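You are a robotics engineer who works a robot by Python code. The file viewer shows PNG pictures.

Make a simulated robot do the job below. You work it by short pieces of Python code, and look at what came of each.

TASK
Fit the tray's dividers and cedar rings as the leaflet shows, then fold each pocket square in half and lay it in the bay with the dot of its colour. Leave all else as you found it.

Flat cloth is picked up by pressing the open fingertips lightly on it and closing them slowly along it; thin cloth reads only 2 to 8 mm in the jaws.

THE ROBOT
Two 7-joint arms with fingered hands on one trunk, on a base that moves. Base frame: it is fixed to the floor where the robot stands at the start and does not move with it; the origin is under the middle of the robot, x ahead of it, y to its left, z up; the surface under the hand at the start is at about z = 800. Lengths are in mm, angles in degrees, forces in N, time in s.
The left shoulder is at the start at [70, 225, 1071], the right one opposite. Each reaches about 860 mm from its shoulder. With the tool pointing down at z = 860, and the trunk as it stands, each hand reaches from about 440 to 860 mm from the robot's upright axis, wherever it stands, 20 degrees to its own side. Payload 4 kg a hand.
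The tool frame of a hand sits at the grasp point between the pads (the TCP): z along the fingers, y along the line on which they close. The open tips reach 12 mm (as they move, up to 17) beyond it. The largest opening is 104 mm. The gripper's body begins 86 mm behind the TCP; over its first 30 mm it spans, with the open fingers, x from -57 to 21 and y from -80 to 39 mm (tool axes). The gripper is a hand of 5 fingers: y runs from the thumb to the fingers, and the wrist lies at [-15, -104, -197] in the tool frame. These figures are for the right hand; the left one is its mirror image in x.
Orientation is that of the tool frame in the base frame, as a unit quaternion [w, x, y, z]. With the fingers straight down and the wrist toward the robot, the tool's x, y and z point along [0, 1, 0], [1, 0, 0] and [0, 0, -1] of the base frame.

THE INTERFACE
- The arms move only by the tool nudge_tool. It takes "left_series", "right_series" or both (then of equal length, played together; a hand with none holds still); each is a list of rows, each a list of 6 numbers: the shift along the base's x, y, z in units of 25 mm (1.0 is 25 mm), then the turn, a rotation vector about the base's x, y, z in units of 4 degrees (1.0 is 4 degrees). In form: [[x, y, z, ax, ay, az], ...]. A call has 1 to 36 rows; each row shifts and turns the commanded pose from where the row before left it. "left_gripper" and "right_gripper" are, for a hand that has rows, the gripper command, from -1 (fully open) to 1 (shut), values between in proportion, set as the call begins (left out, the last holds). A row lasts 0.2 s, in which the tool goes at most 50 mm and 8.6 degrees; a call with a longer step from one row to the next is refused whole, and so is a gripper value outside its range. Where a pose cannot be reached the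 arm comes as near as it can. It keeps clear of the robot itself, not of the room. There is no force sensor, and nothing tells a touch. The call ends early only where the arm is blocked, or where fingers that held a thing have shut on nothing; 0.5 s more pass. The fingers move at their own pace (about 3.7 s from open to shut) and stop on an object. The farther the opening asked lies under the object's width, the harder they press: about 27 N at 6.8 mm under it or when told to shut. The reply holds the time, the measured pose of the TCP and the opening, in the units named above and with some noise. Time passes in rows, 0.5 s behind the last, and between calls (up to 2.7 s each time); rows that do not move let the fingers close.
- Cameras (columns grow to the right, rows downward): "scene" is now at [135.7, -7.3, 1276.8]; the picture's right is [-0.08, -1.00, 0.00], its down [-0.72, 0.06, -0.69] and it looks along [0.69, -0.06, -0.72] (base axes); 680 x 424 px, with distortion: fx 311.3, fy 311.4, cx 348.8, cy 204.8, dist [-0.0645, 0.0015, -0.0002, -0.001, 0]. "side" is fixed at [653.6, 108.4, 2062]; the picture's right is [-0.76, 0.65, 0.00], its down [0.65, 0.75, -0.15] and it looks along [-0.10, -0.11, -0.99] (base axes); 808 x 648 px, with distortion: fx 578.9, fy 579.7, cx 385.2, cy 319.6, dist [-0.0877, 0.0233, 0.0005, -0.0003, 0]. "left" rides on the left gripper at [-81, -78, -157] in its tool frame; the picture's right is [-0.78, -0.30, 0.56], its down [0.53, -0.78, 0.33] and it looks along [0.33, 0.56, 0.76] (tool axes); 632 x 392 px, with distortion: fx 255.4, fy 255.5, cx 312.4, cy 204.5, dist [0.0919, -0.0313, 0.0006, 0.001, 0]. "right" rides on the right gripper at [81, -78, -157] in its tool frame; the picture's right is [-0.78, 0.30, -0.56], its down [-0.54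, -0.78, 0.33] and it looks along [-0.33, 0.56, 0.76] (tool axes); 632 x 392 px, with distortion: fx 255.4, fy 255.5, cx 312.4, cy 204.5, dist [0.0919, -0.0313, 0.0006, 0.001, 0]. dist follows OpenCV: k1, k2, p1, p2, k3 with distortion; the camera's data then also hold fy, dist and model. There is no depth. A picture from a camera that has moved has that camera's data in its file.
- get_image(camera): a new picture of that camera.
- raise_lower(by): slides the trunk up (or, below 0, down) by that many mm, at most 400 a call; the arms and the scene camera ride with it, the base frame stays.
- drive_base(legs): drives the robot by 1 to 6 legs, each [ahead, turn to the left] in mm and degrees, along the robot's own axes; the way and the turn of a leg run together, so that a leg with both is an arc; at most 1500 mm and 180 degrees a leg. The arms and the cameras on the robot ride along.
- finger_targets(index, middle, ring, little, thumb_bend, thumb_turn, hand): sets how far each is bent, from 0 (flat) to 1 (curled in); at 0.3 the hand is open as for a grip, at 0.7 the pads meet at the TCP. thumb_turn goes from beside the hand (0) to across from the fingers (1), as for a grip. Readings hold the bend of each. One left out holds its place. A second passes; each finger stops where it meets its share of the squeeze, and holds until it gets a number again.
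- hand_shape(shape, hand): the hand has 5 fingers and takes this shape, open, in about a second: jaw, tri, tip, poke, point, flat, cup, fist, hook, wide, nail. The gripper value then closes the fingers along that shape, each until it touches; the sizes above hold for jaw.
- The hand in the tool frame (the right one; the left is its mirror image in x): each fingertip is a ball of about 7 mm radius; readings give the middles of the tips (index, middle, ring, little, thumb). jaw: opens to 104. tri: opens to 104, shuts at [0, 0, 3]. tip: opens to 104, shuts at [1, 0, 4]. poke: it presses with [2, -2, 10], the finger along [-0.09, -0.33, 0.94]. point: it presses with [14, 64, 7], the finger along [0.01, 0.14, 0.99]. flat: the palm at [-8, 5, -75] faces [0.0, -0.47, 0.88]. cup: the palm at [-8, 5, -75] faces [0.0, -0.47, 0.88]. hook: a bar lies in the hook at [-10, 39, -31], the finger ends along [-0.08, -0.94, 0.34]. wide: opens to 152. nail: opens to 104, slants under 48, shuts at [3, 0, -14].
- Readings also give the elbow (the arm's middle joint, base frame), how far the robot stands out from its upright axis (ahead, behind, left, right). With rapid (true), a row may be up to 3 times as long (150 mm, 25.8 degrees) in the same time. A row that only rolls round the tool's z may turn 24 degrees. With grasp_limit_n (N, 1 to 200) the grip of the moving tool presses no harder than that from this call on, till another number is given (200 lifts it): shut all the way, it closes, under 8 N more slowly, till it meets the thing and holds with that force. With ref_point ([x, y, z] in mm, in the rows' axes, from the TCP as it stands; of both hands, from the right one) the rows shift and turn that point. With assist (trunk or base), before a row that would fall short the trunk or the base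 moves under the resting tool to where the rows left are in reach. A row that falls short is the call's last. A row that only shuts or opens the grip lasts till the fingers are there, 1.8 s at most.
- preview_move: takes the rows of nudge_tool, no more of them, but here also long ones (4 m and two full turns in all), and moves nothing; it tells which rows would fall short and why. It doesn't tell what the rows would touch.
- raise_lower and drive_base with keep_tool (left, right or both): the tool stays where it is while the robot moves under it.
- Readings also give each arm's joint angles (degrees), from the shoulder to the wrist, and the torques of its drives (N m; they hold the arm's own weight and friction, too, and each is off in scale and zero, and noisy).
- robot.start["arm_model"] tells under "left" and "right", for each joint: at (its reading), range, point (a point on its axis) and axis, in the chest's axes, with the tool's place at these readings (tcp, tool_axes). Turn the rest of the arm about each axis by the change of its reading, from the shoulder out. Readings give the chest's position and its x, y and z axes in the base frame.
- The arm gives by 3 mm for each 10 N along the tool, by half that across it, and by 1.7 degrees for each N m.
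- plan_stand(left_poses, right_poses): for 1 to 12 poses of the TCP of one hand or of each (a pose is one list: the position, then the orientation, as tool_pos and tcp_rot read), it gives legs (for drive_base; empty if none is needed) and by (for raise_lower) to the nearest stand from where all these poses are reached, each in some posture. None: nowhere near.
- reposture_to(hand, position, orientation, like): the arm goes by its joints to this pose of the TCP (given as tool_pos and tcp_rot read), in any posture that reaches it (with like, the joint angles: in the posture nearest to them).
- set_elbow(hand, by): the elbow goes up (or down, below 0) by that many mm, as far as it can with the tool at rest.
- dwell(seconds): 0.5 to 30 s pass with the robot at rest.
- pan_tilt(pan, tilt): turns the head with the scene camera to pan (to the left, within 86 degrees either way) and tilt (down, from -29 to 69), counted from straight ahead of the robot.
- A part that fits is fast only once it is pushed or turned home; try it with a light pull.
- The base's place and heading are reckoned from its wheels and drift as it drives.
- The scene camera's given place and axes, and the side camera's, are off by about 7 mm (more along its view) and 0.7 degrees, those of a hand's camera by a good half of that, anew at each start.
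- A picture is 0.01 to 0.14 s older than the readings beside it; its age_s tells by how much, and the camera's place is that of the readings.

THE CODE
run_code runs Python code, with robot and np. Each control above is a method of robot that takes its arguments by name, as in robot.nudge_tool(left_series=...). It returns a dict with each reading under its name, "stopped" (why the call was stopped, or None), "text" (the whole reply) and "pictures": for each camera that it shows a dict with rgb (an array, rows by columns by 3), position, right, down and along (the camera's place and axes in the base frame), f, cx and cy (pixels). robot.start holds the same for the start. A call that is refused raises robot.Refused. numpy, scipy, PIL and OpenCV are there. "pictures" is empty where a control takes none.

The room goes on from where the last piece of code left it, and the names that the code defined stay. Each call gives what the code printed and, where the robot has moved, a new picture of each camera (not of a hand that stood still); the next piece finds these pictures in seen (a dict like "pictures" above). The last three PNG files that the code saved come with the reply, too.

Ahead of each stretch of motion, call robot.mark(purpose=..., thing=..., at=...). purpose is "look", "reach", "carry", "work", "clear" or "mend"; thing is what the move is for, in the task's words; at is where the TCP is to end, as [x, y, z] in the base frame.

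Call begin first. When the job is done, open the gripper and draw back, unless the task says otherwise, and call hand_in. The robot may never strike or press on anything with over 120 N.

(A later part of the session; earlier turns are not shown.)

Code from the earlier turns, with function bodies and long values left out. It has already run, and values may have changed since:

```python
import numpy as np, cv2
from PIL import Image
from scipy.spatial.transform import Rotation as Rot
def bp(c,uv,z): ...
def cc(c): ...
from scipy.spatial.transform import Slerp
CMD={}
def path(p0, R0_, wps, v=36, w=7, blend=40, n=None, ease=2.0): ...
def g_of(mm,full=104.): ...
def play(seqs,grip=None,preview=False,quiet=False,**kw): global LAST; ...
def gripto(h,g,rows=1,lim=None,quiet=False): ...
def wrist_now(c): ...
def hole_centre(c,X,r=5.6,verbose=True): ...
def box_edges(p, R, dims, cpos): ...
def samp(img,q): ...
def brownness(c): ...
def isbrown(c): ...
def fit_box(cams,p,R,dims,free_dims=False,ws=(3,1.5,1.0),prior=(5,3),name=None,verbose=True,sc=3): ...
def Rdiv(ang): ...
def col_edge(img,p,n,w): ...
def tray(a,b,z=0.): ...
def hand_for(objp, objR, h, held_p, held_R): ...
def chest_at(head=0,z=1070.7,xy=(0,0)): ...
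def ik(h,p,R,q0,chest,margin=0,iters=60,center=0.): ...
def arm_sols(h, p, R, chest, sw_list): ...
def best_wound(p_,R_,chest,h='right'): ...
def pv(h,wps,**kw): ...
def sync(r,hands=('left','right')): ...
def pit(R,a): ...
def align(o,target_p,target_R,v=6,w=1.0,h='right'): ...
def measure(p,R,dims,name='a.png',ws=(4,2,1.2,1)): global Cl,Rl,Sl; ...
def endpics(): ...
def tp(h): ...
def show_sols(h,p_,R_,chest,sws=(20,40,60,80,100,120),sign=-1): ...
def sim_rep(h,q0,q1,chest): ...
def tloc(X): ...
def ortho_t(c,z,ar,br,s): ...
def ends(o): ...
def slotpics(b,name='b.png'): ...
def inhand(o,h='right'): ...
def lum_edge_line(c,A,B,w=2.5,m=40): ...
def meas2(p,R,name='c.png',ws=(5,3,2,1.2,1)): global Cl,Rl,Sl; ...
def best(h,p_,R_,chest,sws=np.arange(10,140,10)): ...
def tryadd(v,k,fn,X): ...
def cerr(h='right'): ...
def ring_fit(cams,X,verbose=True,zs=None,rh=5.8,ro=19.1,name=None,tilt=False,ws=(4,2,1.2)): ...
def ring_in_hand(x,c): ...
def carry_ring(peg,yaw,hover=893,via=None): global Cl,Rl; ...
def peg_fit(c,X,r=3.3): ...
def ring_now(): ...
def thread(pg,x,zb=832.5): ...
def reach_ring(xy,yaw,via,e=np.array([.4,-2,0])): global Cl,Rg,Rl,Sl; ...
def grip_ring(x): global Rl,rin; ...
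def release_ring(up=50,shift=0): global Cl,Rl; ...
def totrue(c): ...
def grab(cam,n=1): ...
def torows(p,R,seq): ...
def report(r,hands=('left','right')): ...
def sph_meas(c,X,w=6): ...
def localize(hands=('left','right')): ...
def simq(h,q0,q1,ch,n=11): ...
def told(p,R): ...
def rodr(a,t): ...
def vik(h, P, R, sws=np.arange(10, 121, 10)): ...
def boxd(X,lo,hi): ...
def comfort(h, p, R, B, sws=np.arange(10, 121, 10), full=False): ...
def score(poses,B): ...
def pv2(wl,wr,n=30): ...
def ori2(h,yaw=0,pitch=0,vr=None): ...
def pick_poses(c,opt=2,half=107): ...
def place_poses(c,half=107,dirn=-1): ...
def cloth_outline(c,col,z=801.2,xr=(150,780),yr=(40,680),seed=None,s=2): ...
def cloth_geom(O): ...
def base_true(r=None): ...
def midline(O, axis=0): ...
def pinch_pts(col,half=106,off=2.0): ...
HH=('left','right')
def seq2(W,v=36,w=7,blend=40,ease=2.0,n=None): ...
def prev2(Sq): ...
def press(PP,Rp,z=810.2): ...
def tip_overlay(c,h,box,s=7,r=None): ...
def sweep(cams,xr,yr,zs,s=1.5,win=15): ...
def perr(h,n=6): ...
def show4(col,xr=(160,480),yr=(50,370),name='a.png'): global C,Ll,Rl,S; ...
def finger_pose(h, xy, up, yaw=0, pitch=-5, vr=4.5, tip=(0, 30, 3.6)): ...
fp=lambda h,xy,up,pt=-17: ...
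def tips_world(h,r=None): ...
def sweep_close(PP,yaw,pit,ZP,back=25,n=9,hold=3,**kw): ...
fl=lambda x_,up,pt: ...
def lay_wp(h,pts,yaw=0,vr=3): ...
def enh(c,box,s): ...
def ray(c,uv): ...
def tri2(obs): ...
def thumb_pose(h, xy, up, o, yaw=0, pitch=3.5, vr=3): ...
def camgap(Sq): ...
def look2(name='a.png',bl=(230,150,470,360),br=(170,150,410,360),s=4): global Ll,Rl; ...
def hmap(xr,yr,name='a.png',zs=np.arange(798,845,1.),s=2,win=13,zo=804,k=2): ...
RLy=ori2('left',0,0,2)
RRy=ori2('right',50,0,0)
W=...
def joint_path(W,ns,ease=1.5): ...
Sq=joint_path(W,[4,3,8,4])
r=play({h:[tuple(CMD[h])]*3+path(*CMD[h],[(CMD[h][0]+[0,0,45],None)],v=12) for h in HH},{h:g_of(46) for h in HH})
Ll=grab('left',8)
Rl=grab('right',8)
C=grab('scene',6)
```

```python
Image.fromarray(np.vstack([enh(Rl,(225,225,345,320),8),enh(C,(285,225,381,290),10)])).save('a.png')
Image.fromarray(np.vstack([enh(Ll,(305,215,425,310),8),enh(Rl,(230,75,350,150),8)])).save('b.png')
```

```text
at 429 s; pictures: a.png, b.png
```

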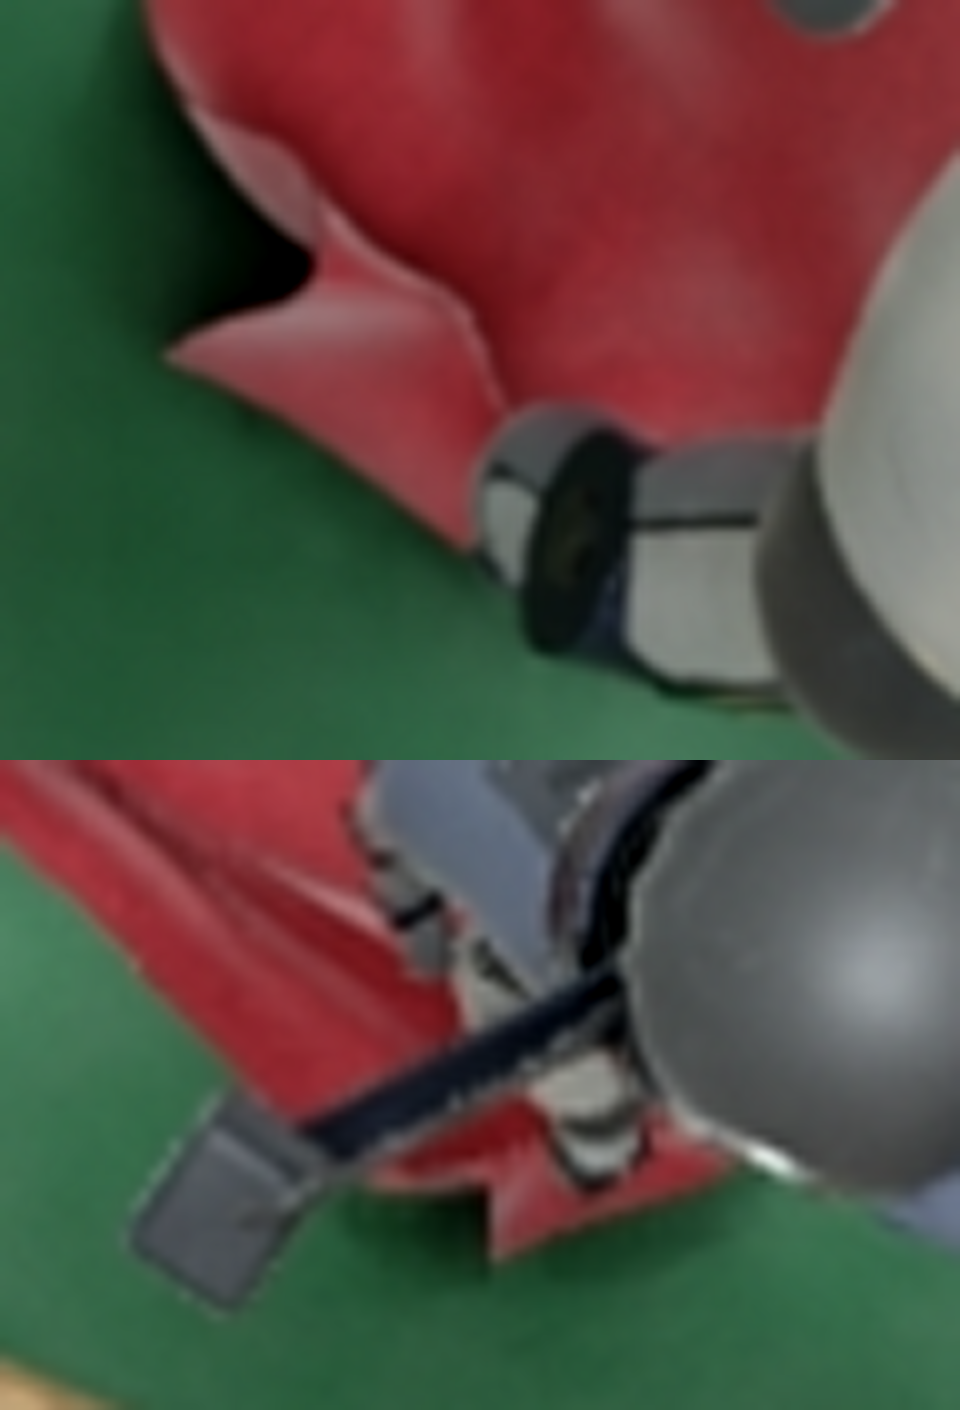

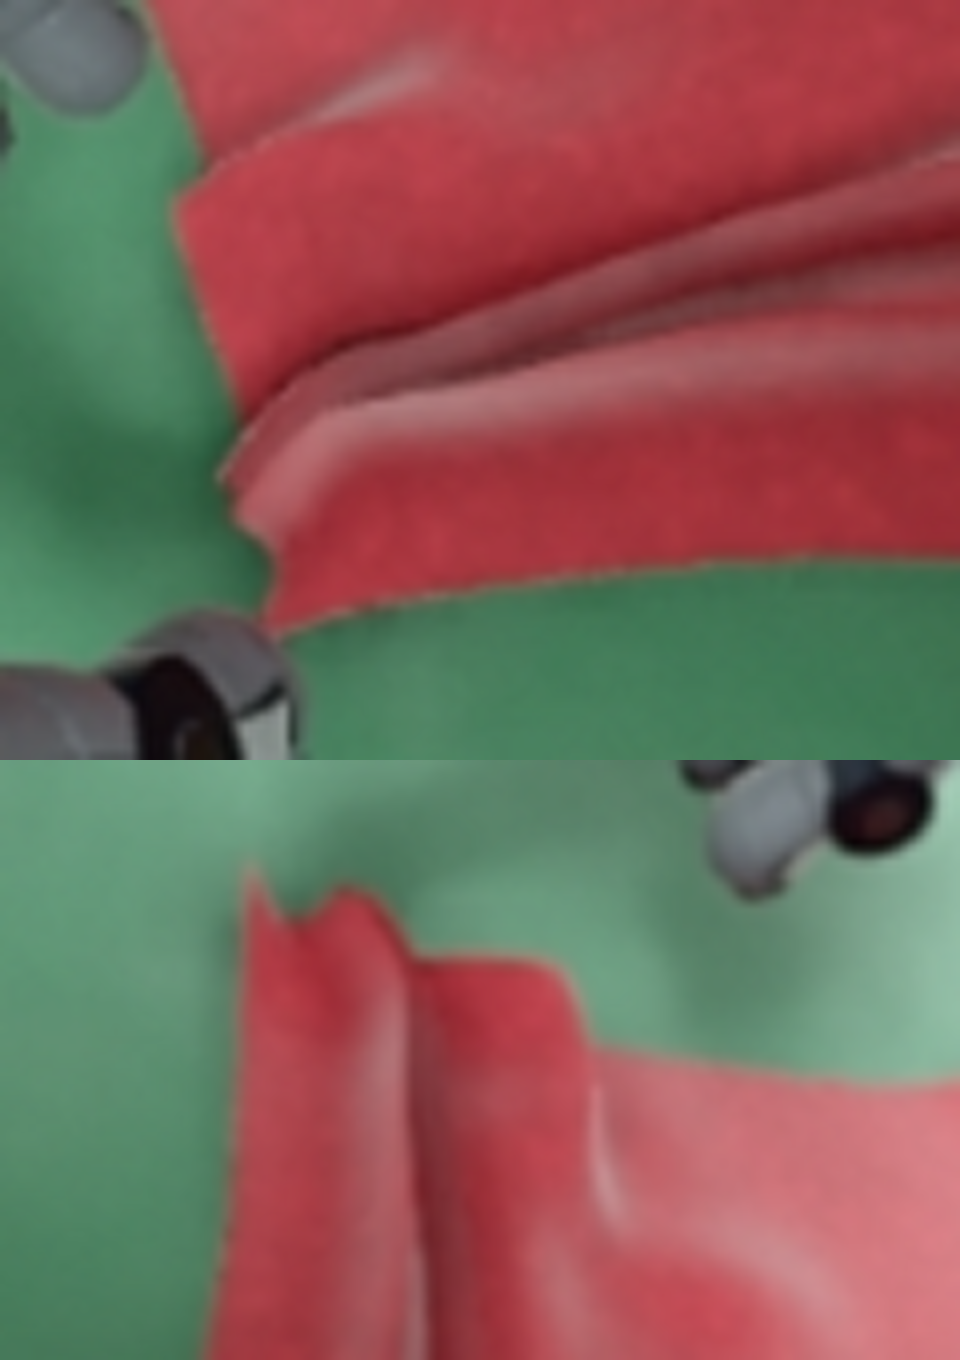

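```python
print('right corner',tri2([(Rl,(245.1,268.9)),(C,(334,274.5))]))
print('right notch',tri2([(Rl,(225+316/8-.5,225+270/8-.5)),(C,(285+490/10-.5,225+(1185-760)/10-.5))]))
for z in (801,806,812): print(z,bp(cc(Rl),(225+470/8,225+555/8),z).round(0),bp(cc(C),(285+72,225+41.5),z).round(0))
print('left corner',tri2([(Ll,(305+268/8-.5,215+640/8-.5)),(Rl,(230+250/8-.5,75+(858-760)/8-.5))]))
for u in (400,560,800): 
    v={400:600,560:577,800:557}[u]; print([bp(cc(Ll),(305+u/8-.5,215+v/8-.5),z).round(0).tolist() for z in (801,808)])
```

```text
right corner (array([224. , 112.8, 803.3]), [0.2, 0.2])
right notch (array([231. , 116. , 828.9]), [0.0, 0.0])
801 [255.  82. 801.] [265.  71. 801.]
806 [253.  82. 806.] [263.  71. 806.]
812 [250.  83. 812.] [260.  70. 812.]
left corner (array([281.7, 300.4, 815.1]), [0.4, 0.4])
[[283.0, 290.0, 801.0], [281.0, 287.0, 808.0]]
[[278.0, 272.0, 801.0], [277.0, 270.0, 808.0]]
[[270.0, 248.0, 801.0], [269.0, 247.0, 808.0]]
at 429 s; pictures: none, as the robot has not moved
```

```python
def tp(h,xy,up,yaw,vr=2,o=46,pitch=12): return thumb_pose(h,xy,up,o,yaw,pitch,vr)
W={'left':[tp('left',(284,272),26,0),tp('left',(283,272),3,0),tp('left',(283,272),-1.8,0),tp('left',(282,272),-1.8,0),tp('left',(206,275),-1.8,0)],
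   'right':[tp('right',(243,105),30,45,0),tp('right',(241,103),3,45,0),tp('right',(241,103),-1.8,45,0),tp('right',(240,102),-1.8,45,0),tp('right',(212,56),-1.8,35,0)]}
Sq=joint_path(W,[3,3,1,1,8]); print(camgap(Sq))
for h in HH: Sq[h]+=path(*Sq[h][-1],[(Sq[h][-1][0]+[0,0,14],None),(Sq[h][-1][0]+[45,0,50],None)],v=14,blend=8,n=7)
prev2(Sq)
robot.mark(purpose='mend',thing='red pocket square',at=[237,275,816])
r=play(Sq)
show4('red',(150,470),(20,340),'a.png')
```

```text
[93, 89, 85, 82, 83, 83, 84, 84, 85, 84, 84, 84, 84, 85, 86, 88, 89, 90]
left pos [282.8 275.  866. ] err [ 1.5 -0.1 -0.9] roterr [-0.4  0.2 -0.2] open 46.5 q [22.8, 48.4, -51.7, 104.2, 20.6, -38.3, 39.6]
right pos [281.4  74.3 867. ] err [-0.5  0.9  0.7] roterr [0.2 0.  0.1] open 46.9 q [18.7, 20.6, -60.7, 108.8, -11.1, -66.9, 53.4]
t 434.1 stopped None chest [-151.7, -82.0, 1302.0] base [-150.9, -87.6, 19.9]
at 434 s; pictures: scene, right, left, side, a.png
```

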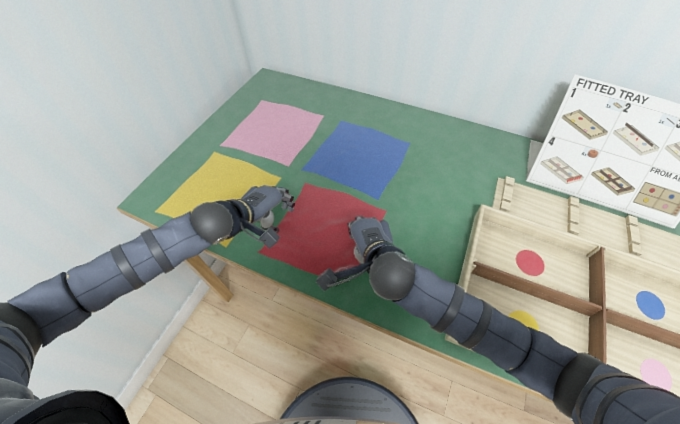

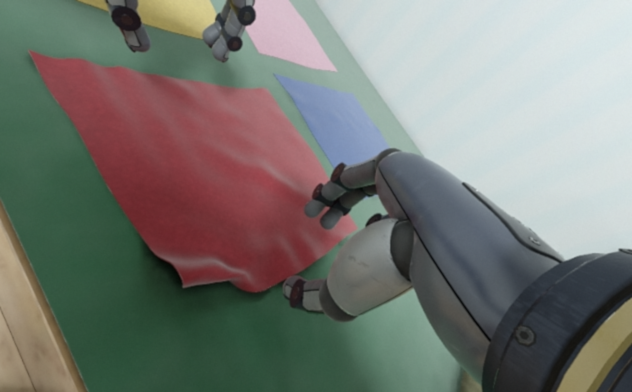

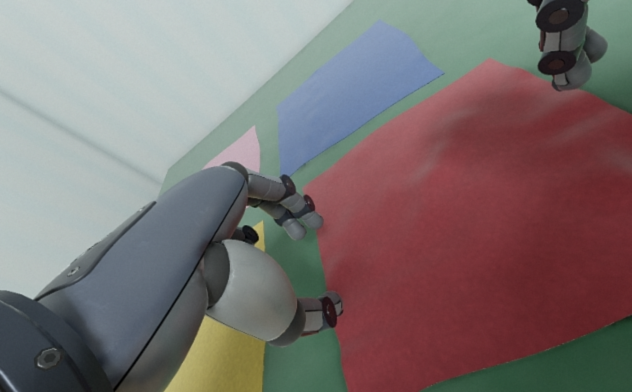

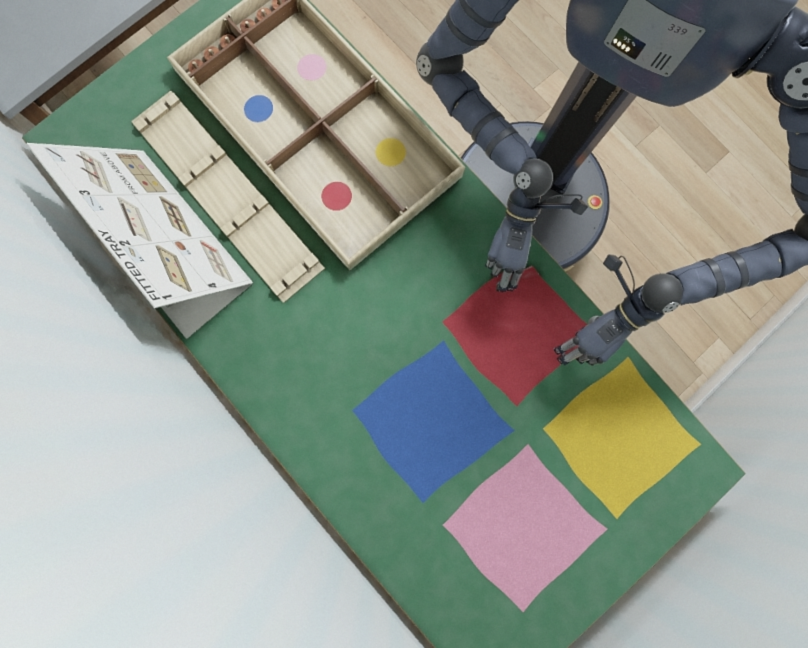

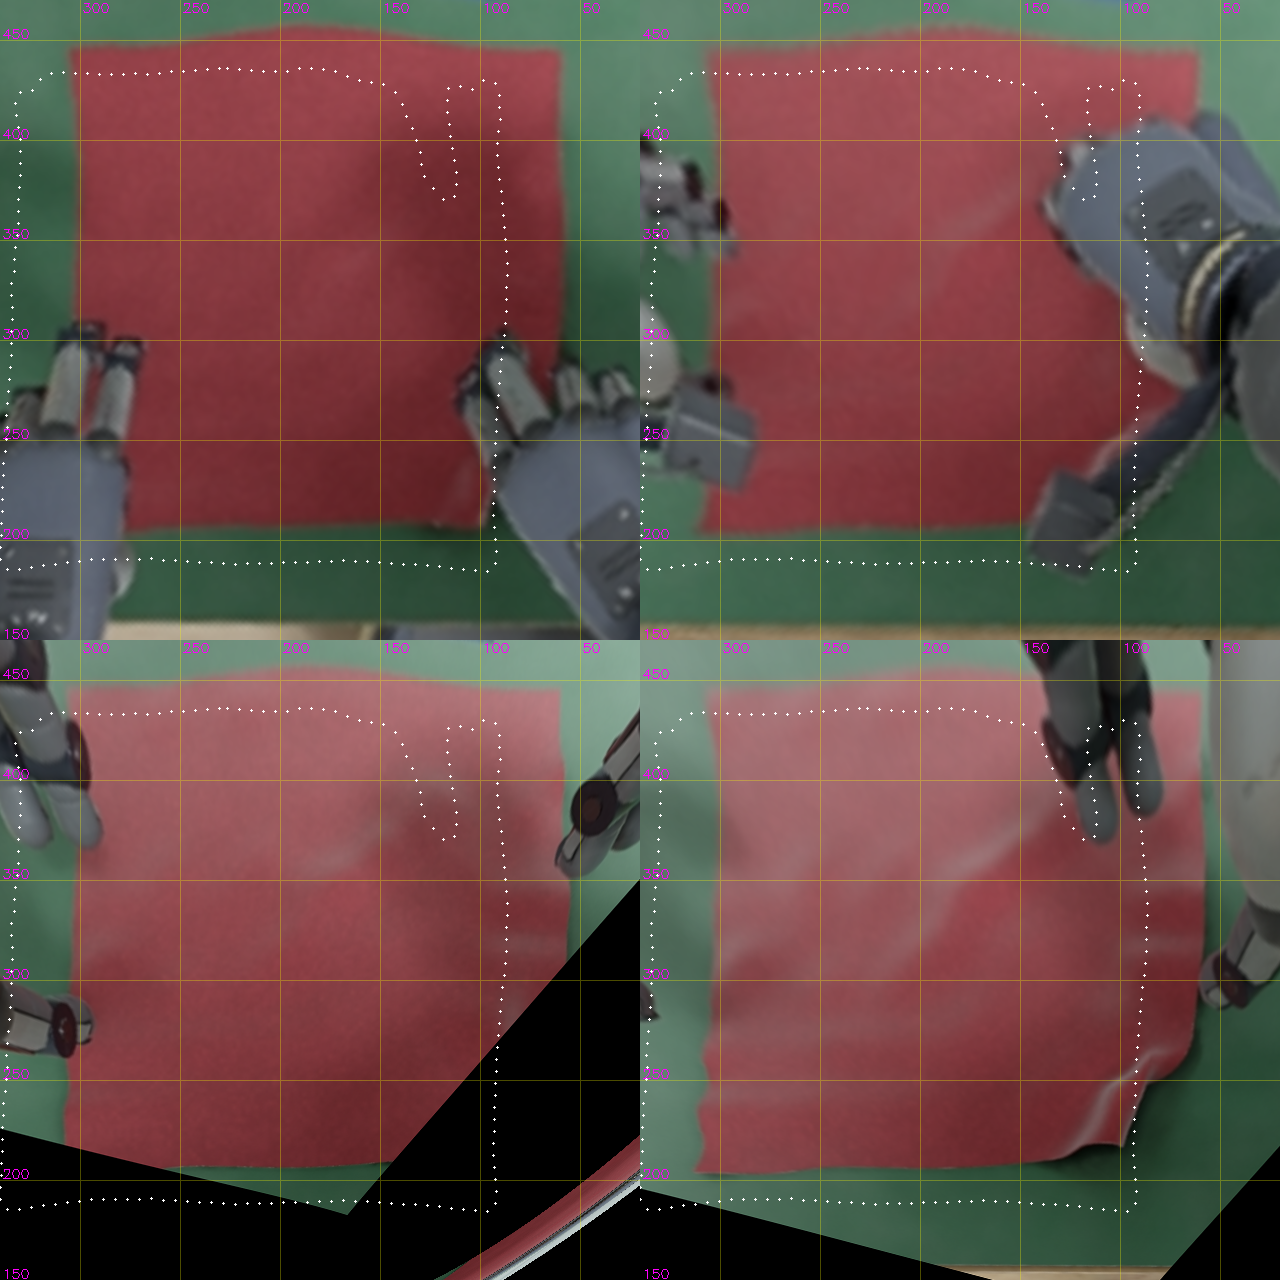

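```python
Image.fromarray(enh(Rl,(150,225,300,310),8)).save('a.png')
Z,Q=hmap((190,470),(40,330),name='b.png',k=1.3,zo=801)
```

```text
at 434 s; pictures: a.png, b.png
```

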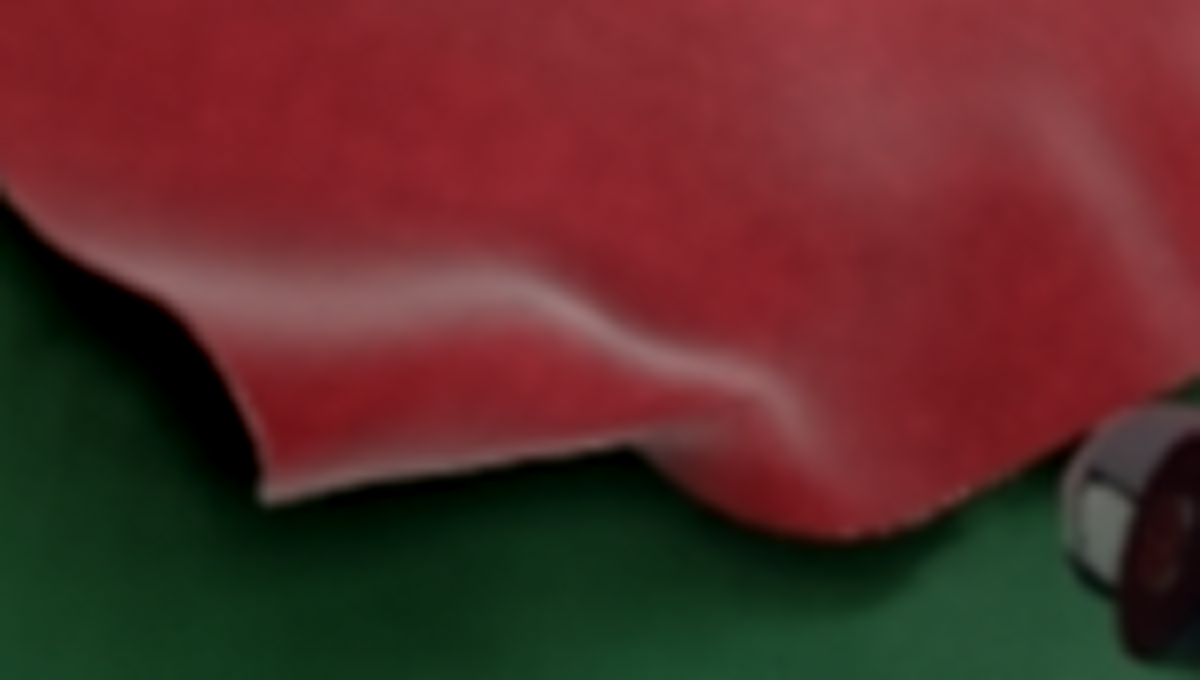

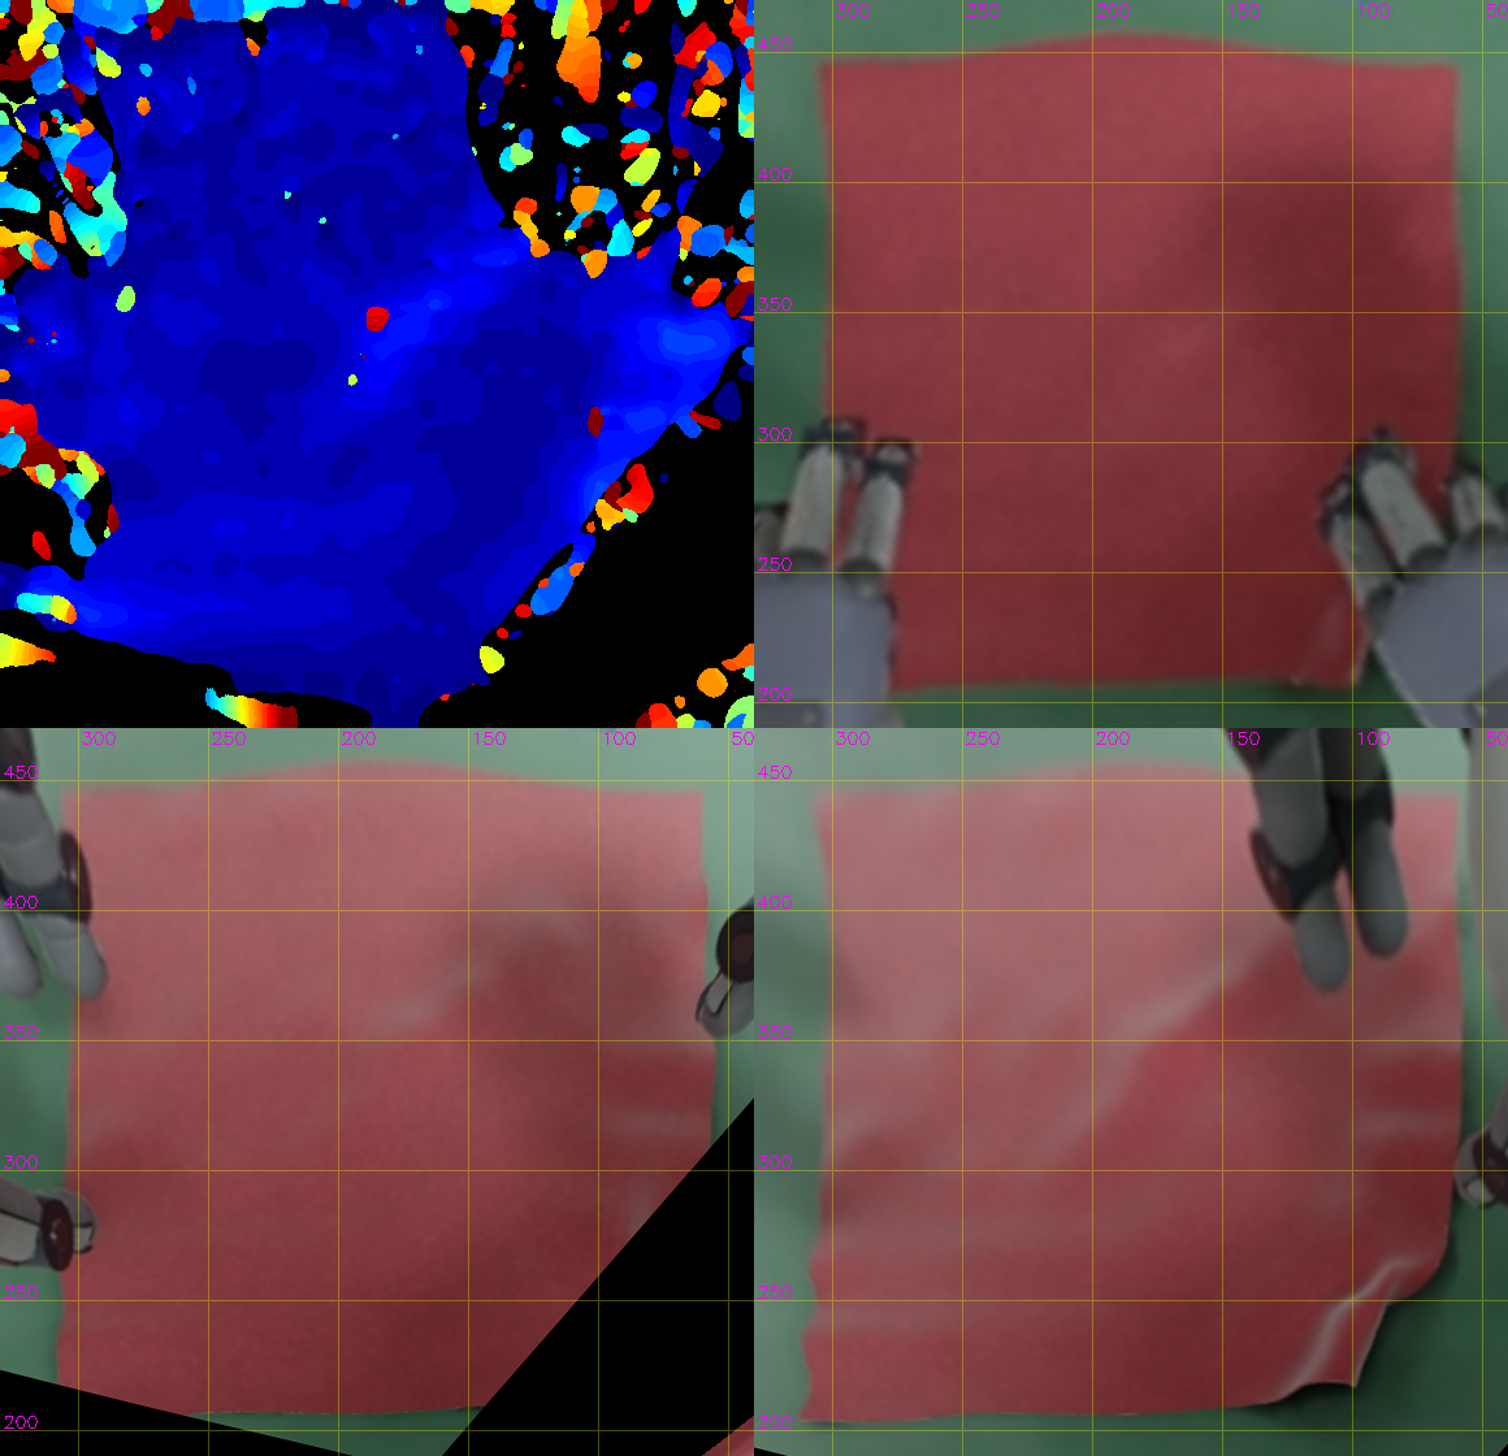

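```python
PIT=-3.5; VRR=4
def mid_pose(h,M,up,yaw=0,ahead=23):
    d=np.array([np.cos(np.radians(yaw)),np.sin(np.radians(yaw))])
    return finger_pose(h,np.array(M)+d*ahead,up,yaw,PIT,VRR,tip=(0,22,4.0))
MM={'left':(323,282.5),'right':(322,79)}
W={h:[mid_pose(h,MM[h],22),mid_pose(h,MM[h],3),mid_pose(h,MM[h],-1.6)] for h in HH}
Sq=joint_path(W,[6,2,1]); print(camgap(Sq),W['left'][-1][0],W['right'][-1][0]); prev2(Sq)
robot.mark(purpose='reach',thing='red pocket square',at=[324,282,812])
r=play(Sq,{h:g_of(30) for h in HH})
look2(bl=(230,150,470,360),br=(170,150,410,360))
```

```text
[86, 75, 64, 54, 45, 37, 30, 29, 29, 29, 29] [324.28463375 282.77902589 811.92588144] [323.28463375  78.72097411 811.32588144]
left pos [326.1 282.8 813.2] err [1.8 0.  1.3] roterr [-0.  -0.4 -0. ] open 28.8 q [37.2, 37.3, -59.7, 81.5, 42.3, -45.0, 23.4]
right pos [322.9  79.5 812.8] err [-0.4  0.8  1.5] roterr [ 0.2 -0.3  0.1] open 29.0 q [19.7, 4.1, -49.0, 87.0, -12.6, -81.0, 70.4]
t 436.6 stopped None chest [-152.5, -82.3, 1301.4] base [-150.9, -87.5, 19.9]
left [[348.2, 275.2, 802.1], [347.6, 291.6, 801.5], [302.7, 282.2, 803.4]] (array([1.84, 0.06, 1.56]), array([-0.08, -0.43, -0.06])) [0.58, 0.59, 0.95, 0.96, 0.59, 1.0] [-7.3, 22.3, 3.7] [9.1, 21.7, 3.2] [-0.4, -23.3, 3.1] [10.9, 1.93, 4.6, 3.64, -0.22, 0.31, -0.06]
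right [[345.3, 88.5, 801.9], [345.3, 70.0, 801.5], [300.5, 80.0, 803.0]] (array([-0.21,  0.82,  1.14]), array([ 0.2 , -0.36,  0.08])) [0.59, 0.59, 0.95, 0.96, 0.59, 1.0] [8.7, 22.6, 3.6] [-9.8, 22.6, 2.6] [0.3, -22.3, 3.1] [7.25, -5.08, 3.25, 5.88, -0.49, 0.17, 0.04]
at 437 s; pictures: scene, right, left, side, a.png
```

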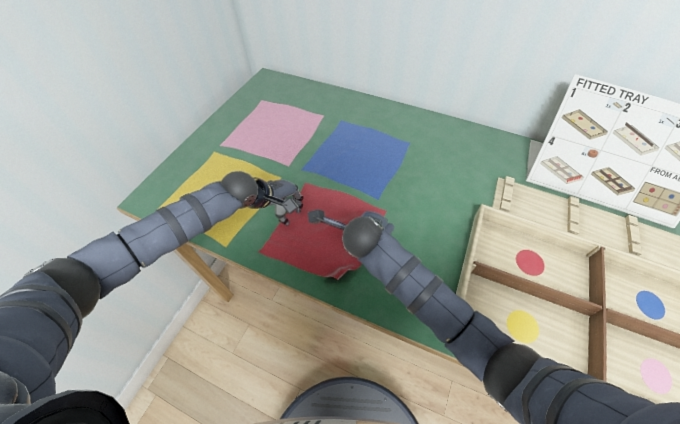

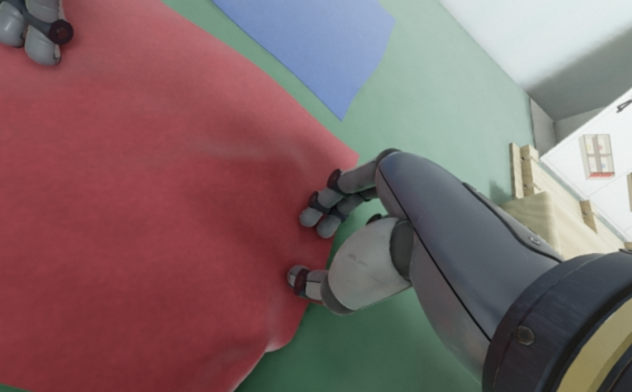

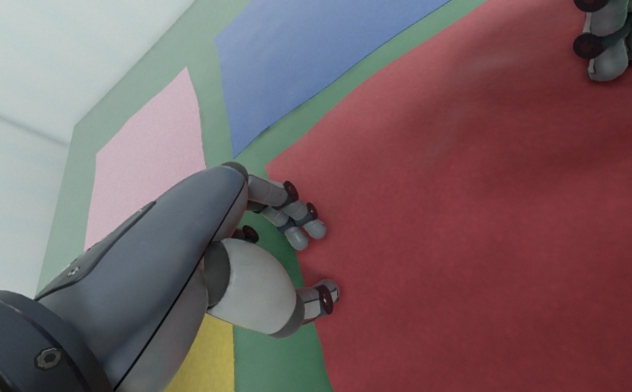

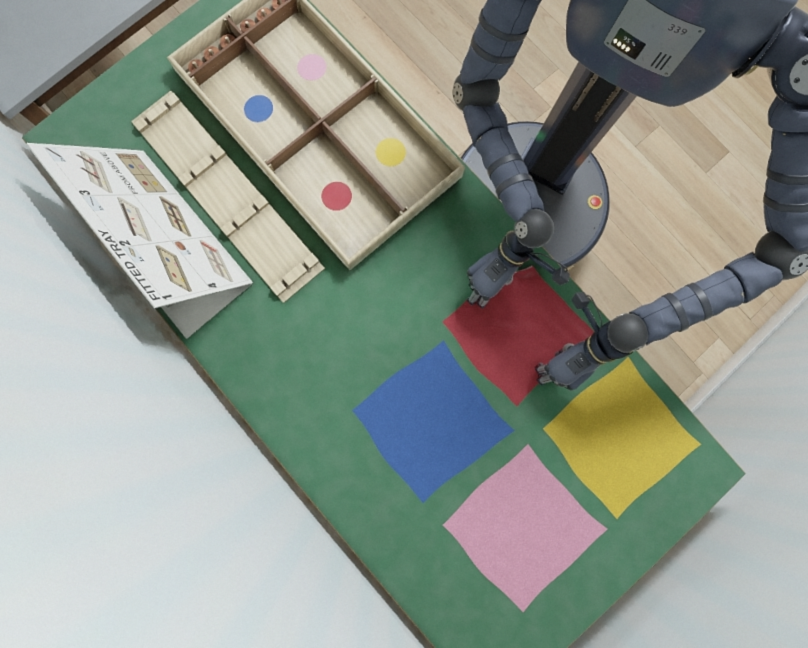

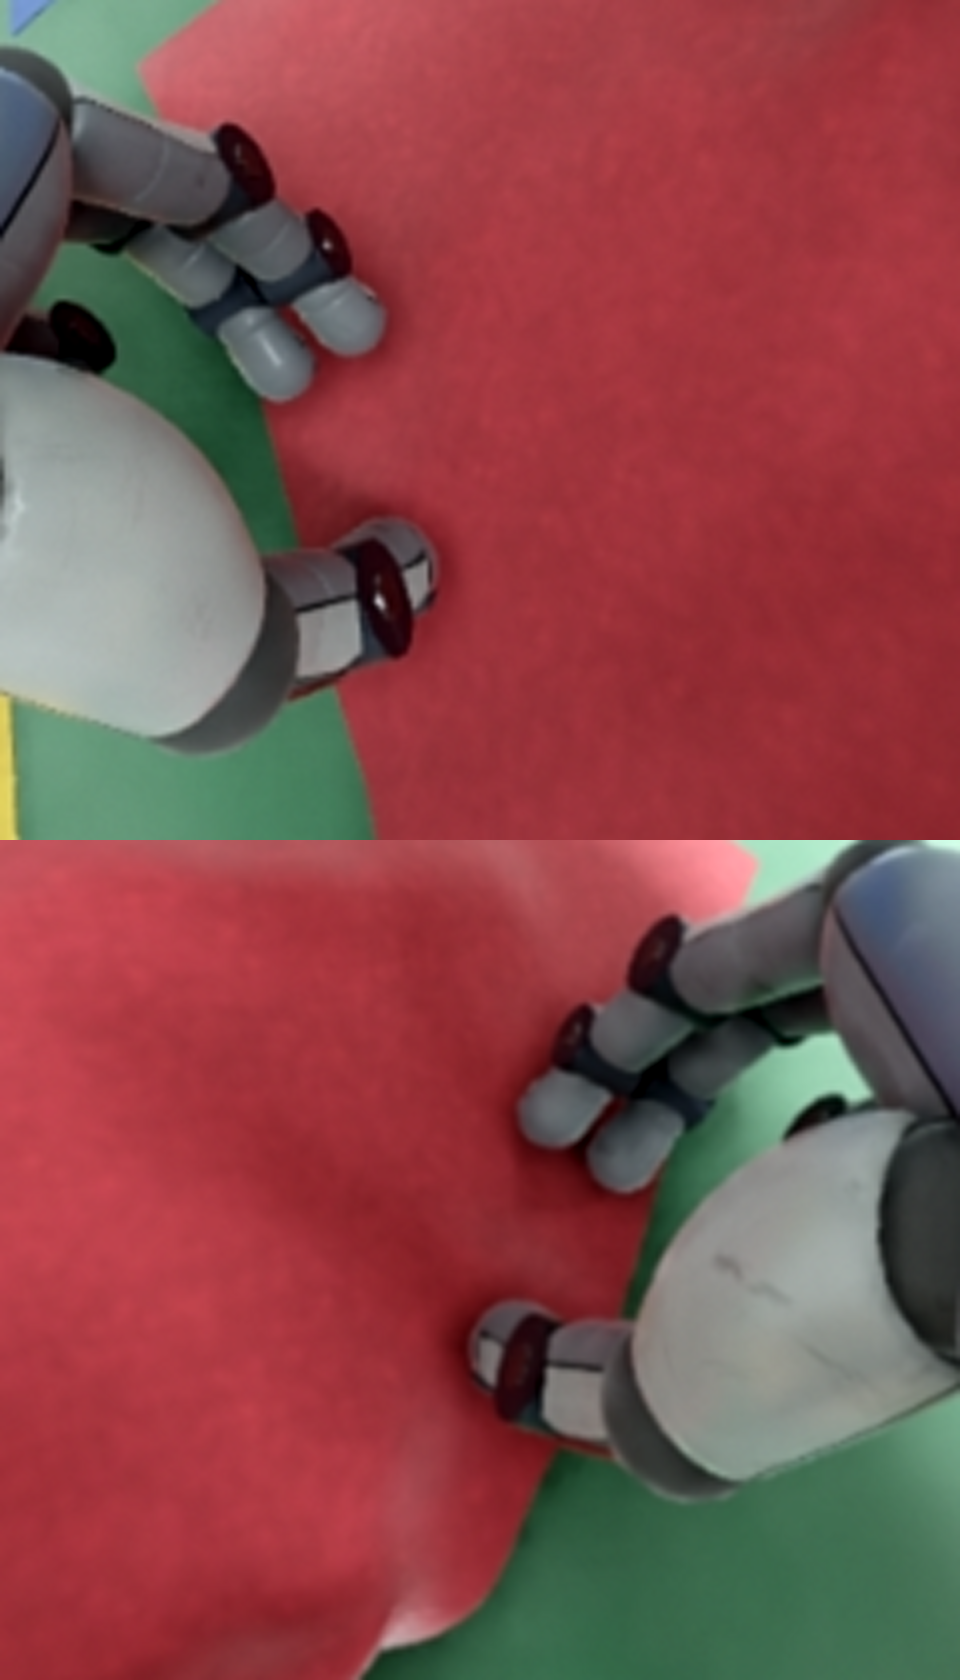

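```python
robot.mark(purpose='work',thing='red pocket square',at=[311,282,812])
Sq={h:path(*CMD[h],[(CMD[h][0]+[-14,0,0],None)],v=4,ease=1) for h in HH}
r=play(Sq)
look2(bl=(260,180,420,330),br=(210,180,370,330),s=6)
S=grab('side',6)
Z,Q=hmap((260,380),(50,320),name='b.png',s=3,win=15,k=1,zo=801)
```

```text
left pos [314.3 282.1 814. ] err [ 4.  -0.7  2.1] roterr [-0.1 -0.7 -0.2] open 29.2 q [36.4, 39.5, -60.8, 84.6, 41.2, -44.3, 25.8]
right pos [310.   79.8 813.4] err [0.7 1.1 2.1] roterr [ 0.1 -0.3  0.2] open 29.7 q [18.9, 4.4, -50.5, 88.8, -13.2, -82.4, 71.6]
t 438.0 stopped None chest [-151.7, -82.4, 1301.7] base [-150.9, -87.5, 19.9]
left [[336.4, 274.5, 803.0], [335.4, 290.9, 801.2], [290.9, 281.6, 804.1]] (array([ 3.17, -0.56,  1.65]), array([-0.11, -0.61, -0.13])) [0.58, 0.58, 0.95, 0.96, 0.58, 1.0] [-7.3, 22.3, 3.7] [9.2, 21.3, 4.4] [-0.4, -23.3, 3.1] [9.75, 3.67, 3.9, 2.87, -0.1, -0.25, -0.17]
right [[332.4, 88.8, 802.5], [331.3, 70.9, 800.7], [287.6, 80.3, 803.6]] (array([0.68, 1.02, 1.67]), array([ 0.06, -0.33,  0.14])) [0.59, 0.58, 0.95, 0.96, 0.59, 1.0] [8.7, 22.6, 3.6] [-9.3, 21.6, 4.1] [0.3, -22.3, 3.1] [5.49, -5.15, 3.24, 5.8, 0.29, -0.22, 0.0]
at 438 s; pictures: scene, right, left, side, a.png, b.png
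```

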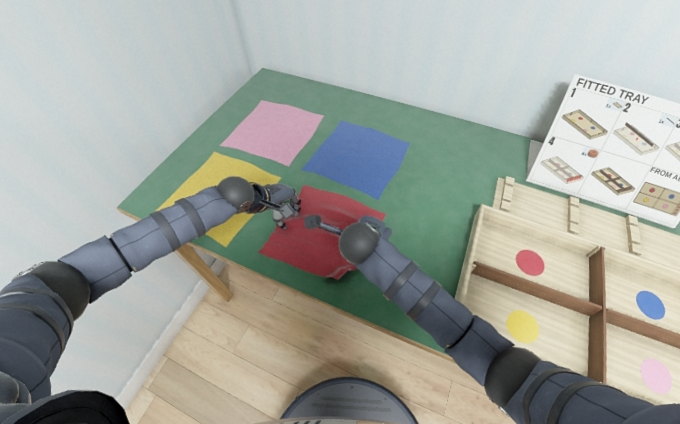

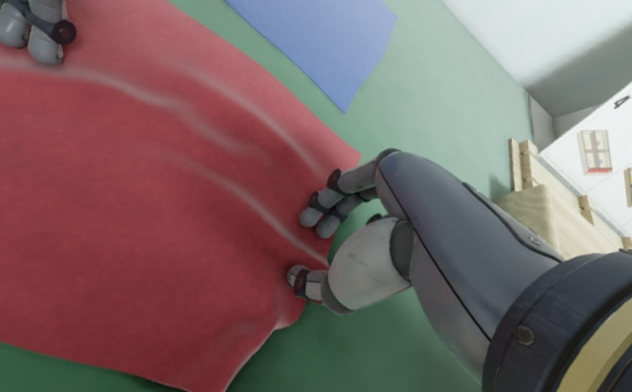

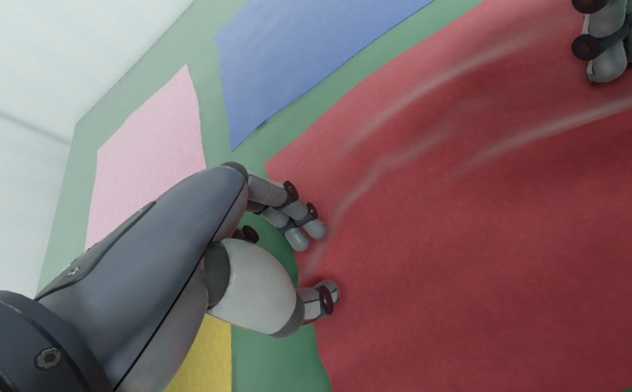

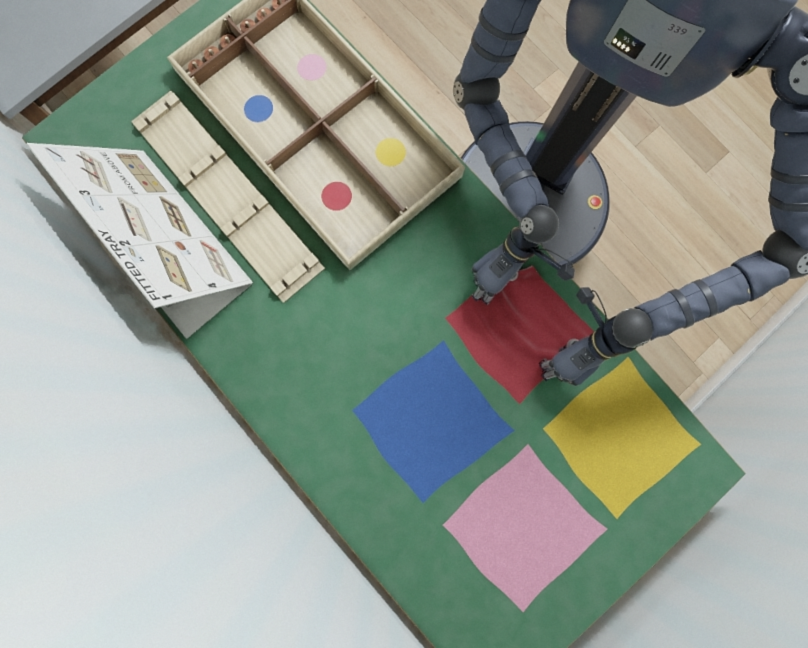

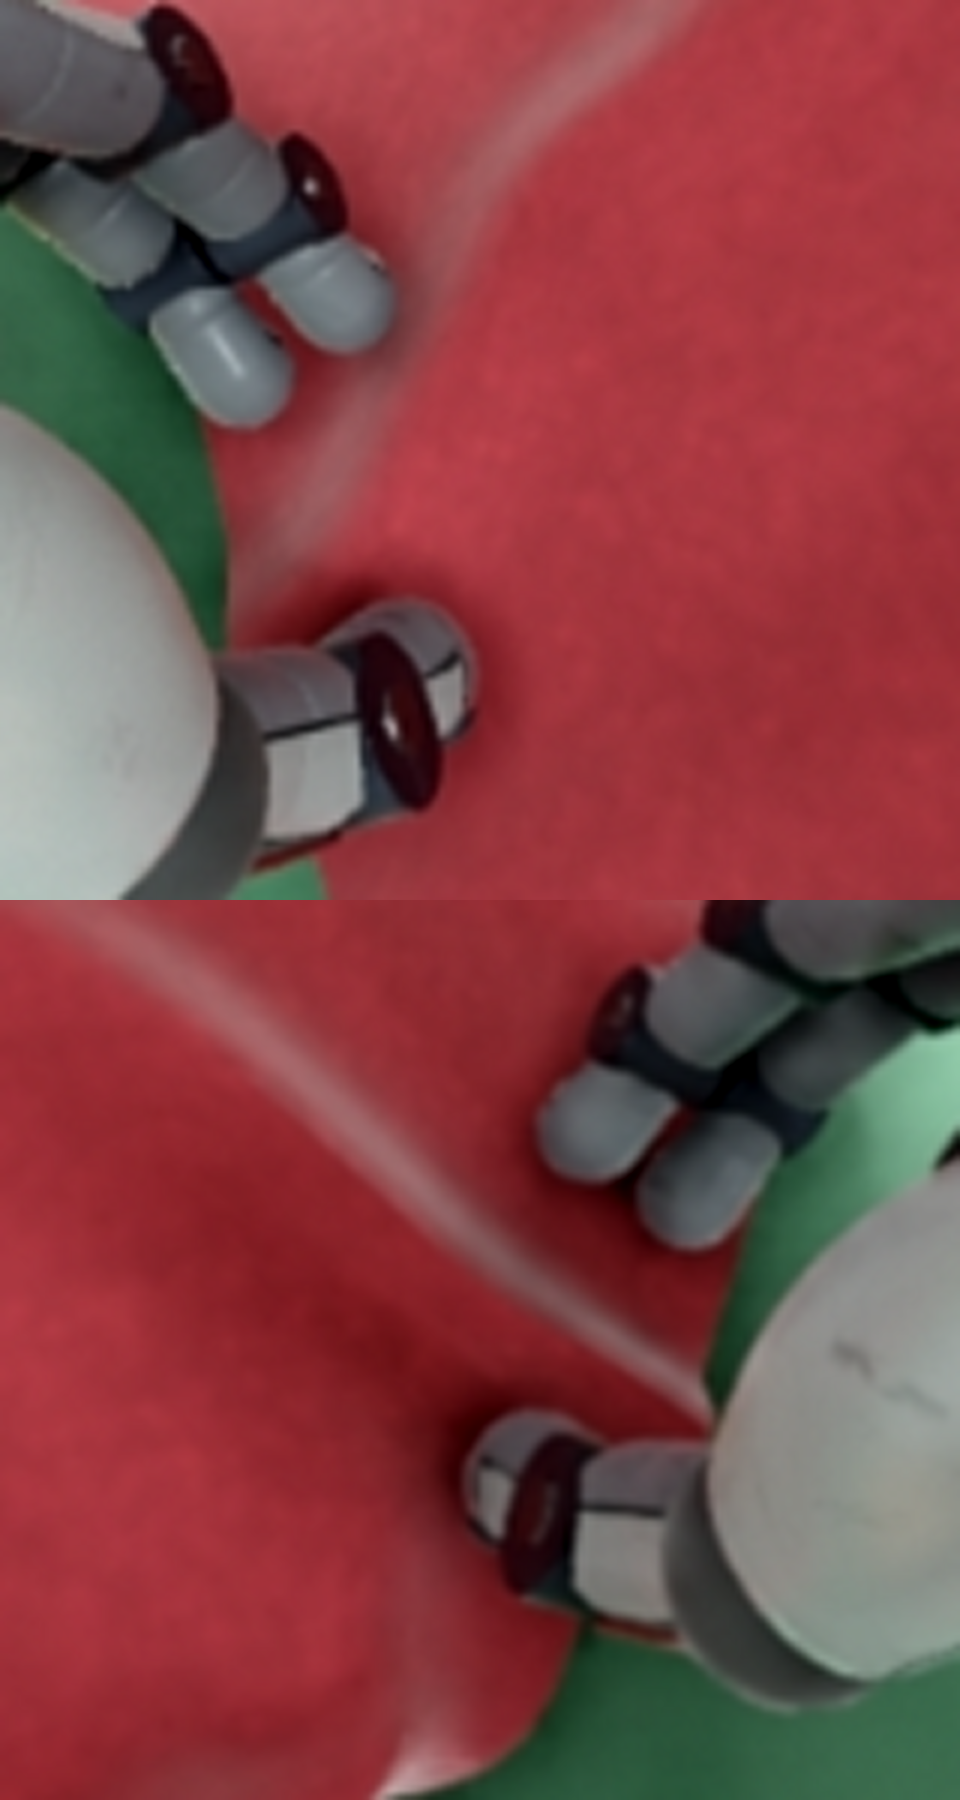

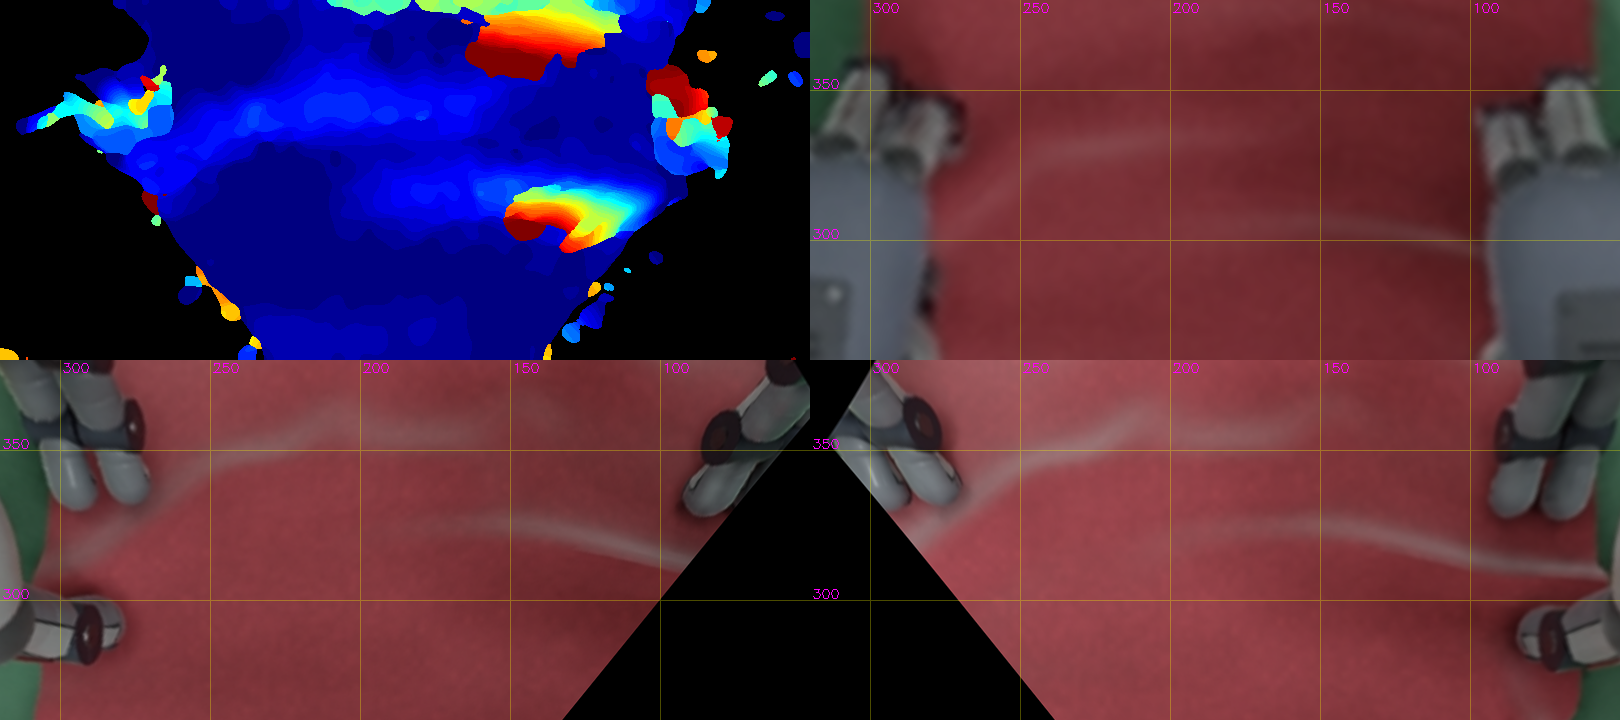

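```python
dx={'left':-4.,'right':-1.}
Sq={h:[(CMD[h][0]+np.array([dx[h],0,0])*min(1,(i+1)/3)+np.array([0,0,-1.8])*min(1,(i+1)/3),CMD[h][1]) for i in range(8)] for h in HH}
r=play(Sq,{h:1 for h in HH})
if r['stopped']: sync(None)
look2(bl=(260,180,420,330),br=(210,180,370,330),s=6)
show4('red',(180,470),(30,330),'b.png')
```

```text
left pos [307.7 282.9 813.6] err [1.4 0.2 3.5] roterr [-0.2 -0.6 -0. ] open 0.0 q [35.8, 40.1, -60.7, 85.3, 41.1, -44.4, 26.1]
right pos [305.9  80.9 812. ] err [-2.4  2.2  2.5] roterr [ 0.2 -0.1  0.2] open 0.0 q [18.6, 4.3, -50.6, 88.7, -13.2, -82.2, 71.8]
t 440.4 stopped None chest [-153.4, -82.2, 1301.7] base [-151.0, -87.6, 19.9]
left [[304.4, 273.9, 805.9], [317.8, 287.9, 802.5], [304.4, 282.7, 803.2]] (array([ 1.53, -1.42,  3.6 ]), array([-0.23, -0.53, -0.06])) [0.71, 0.67, 0.97, 0.98, 0.7, 1.0] [-8.9, -3.2, 1.8] [5.2, 10.3, 3.5] [-0.1, -3.2, 2.6] [8.99, 3.34, 3.48, 2.21, -0.62, -0.29, -0.23]
right [[309.1, 91.1, 801.7], [316.5, 72.1, 802.3], [304.2, 79.1, 802.0]] (array([-1.9 ,  1.56,  1.73]), array([ 0.26, -0.08,  0.19])) [0.69, 0.69, 0.98, 0.99, 0.7, 1.0] [9.9, 3.4, 4.1] [-9.0, 10.7, 1.7] [-2.0, -1.6, 2.0] [6.83, -3.11, 4.04, 5.3, -0.54, -0.14, -0.02]
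at 441 s; pictures: scene, right, left, side, a.png, b.png
```

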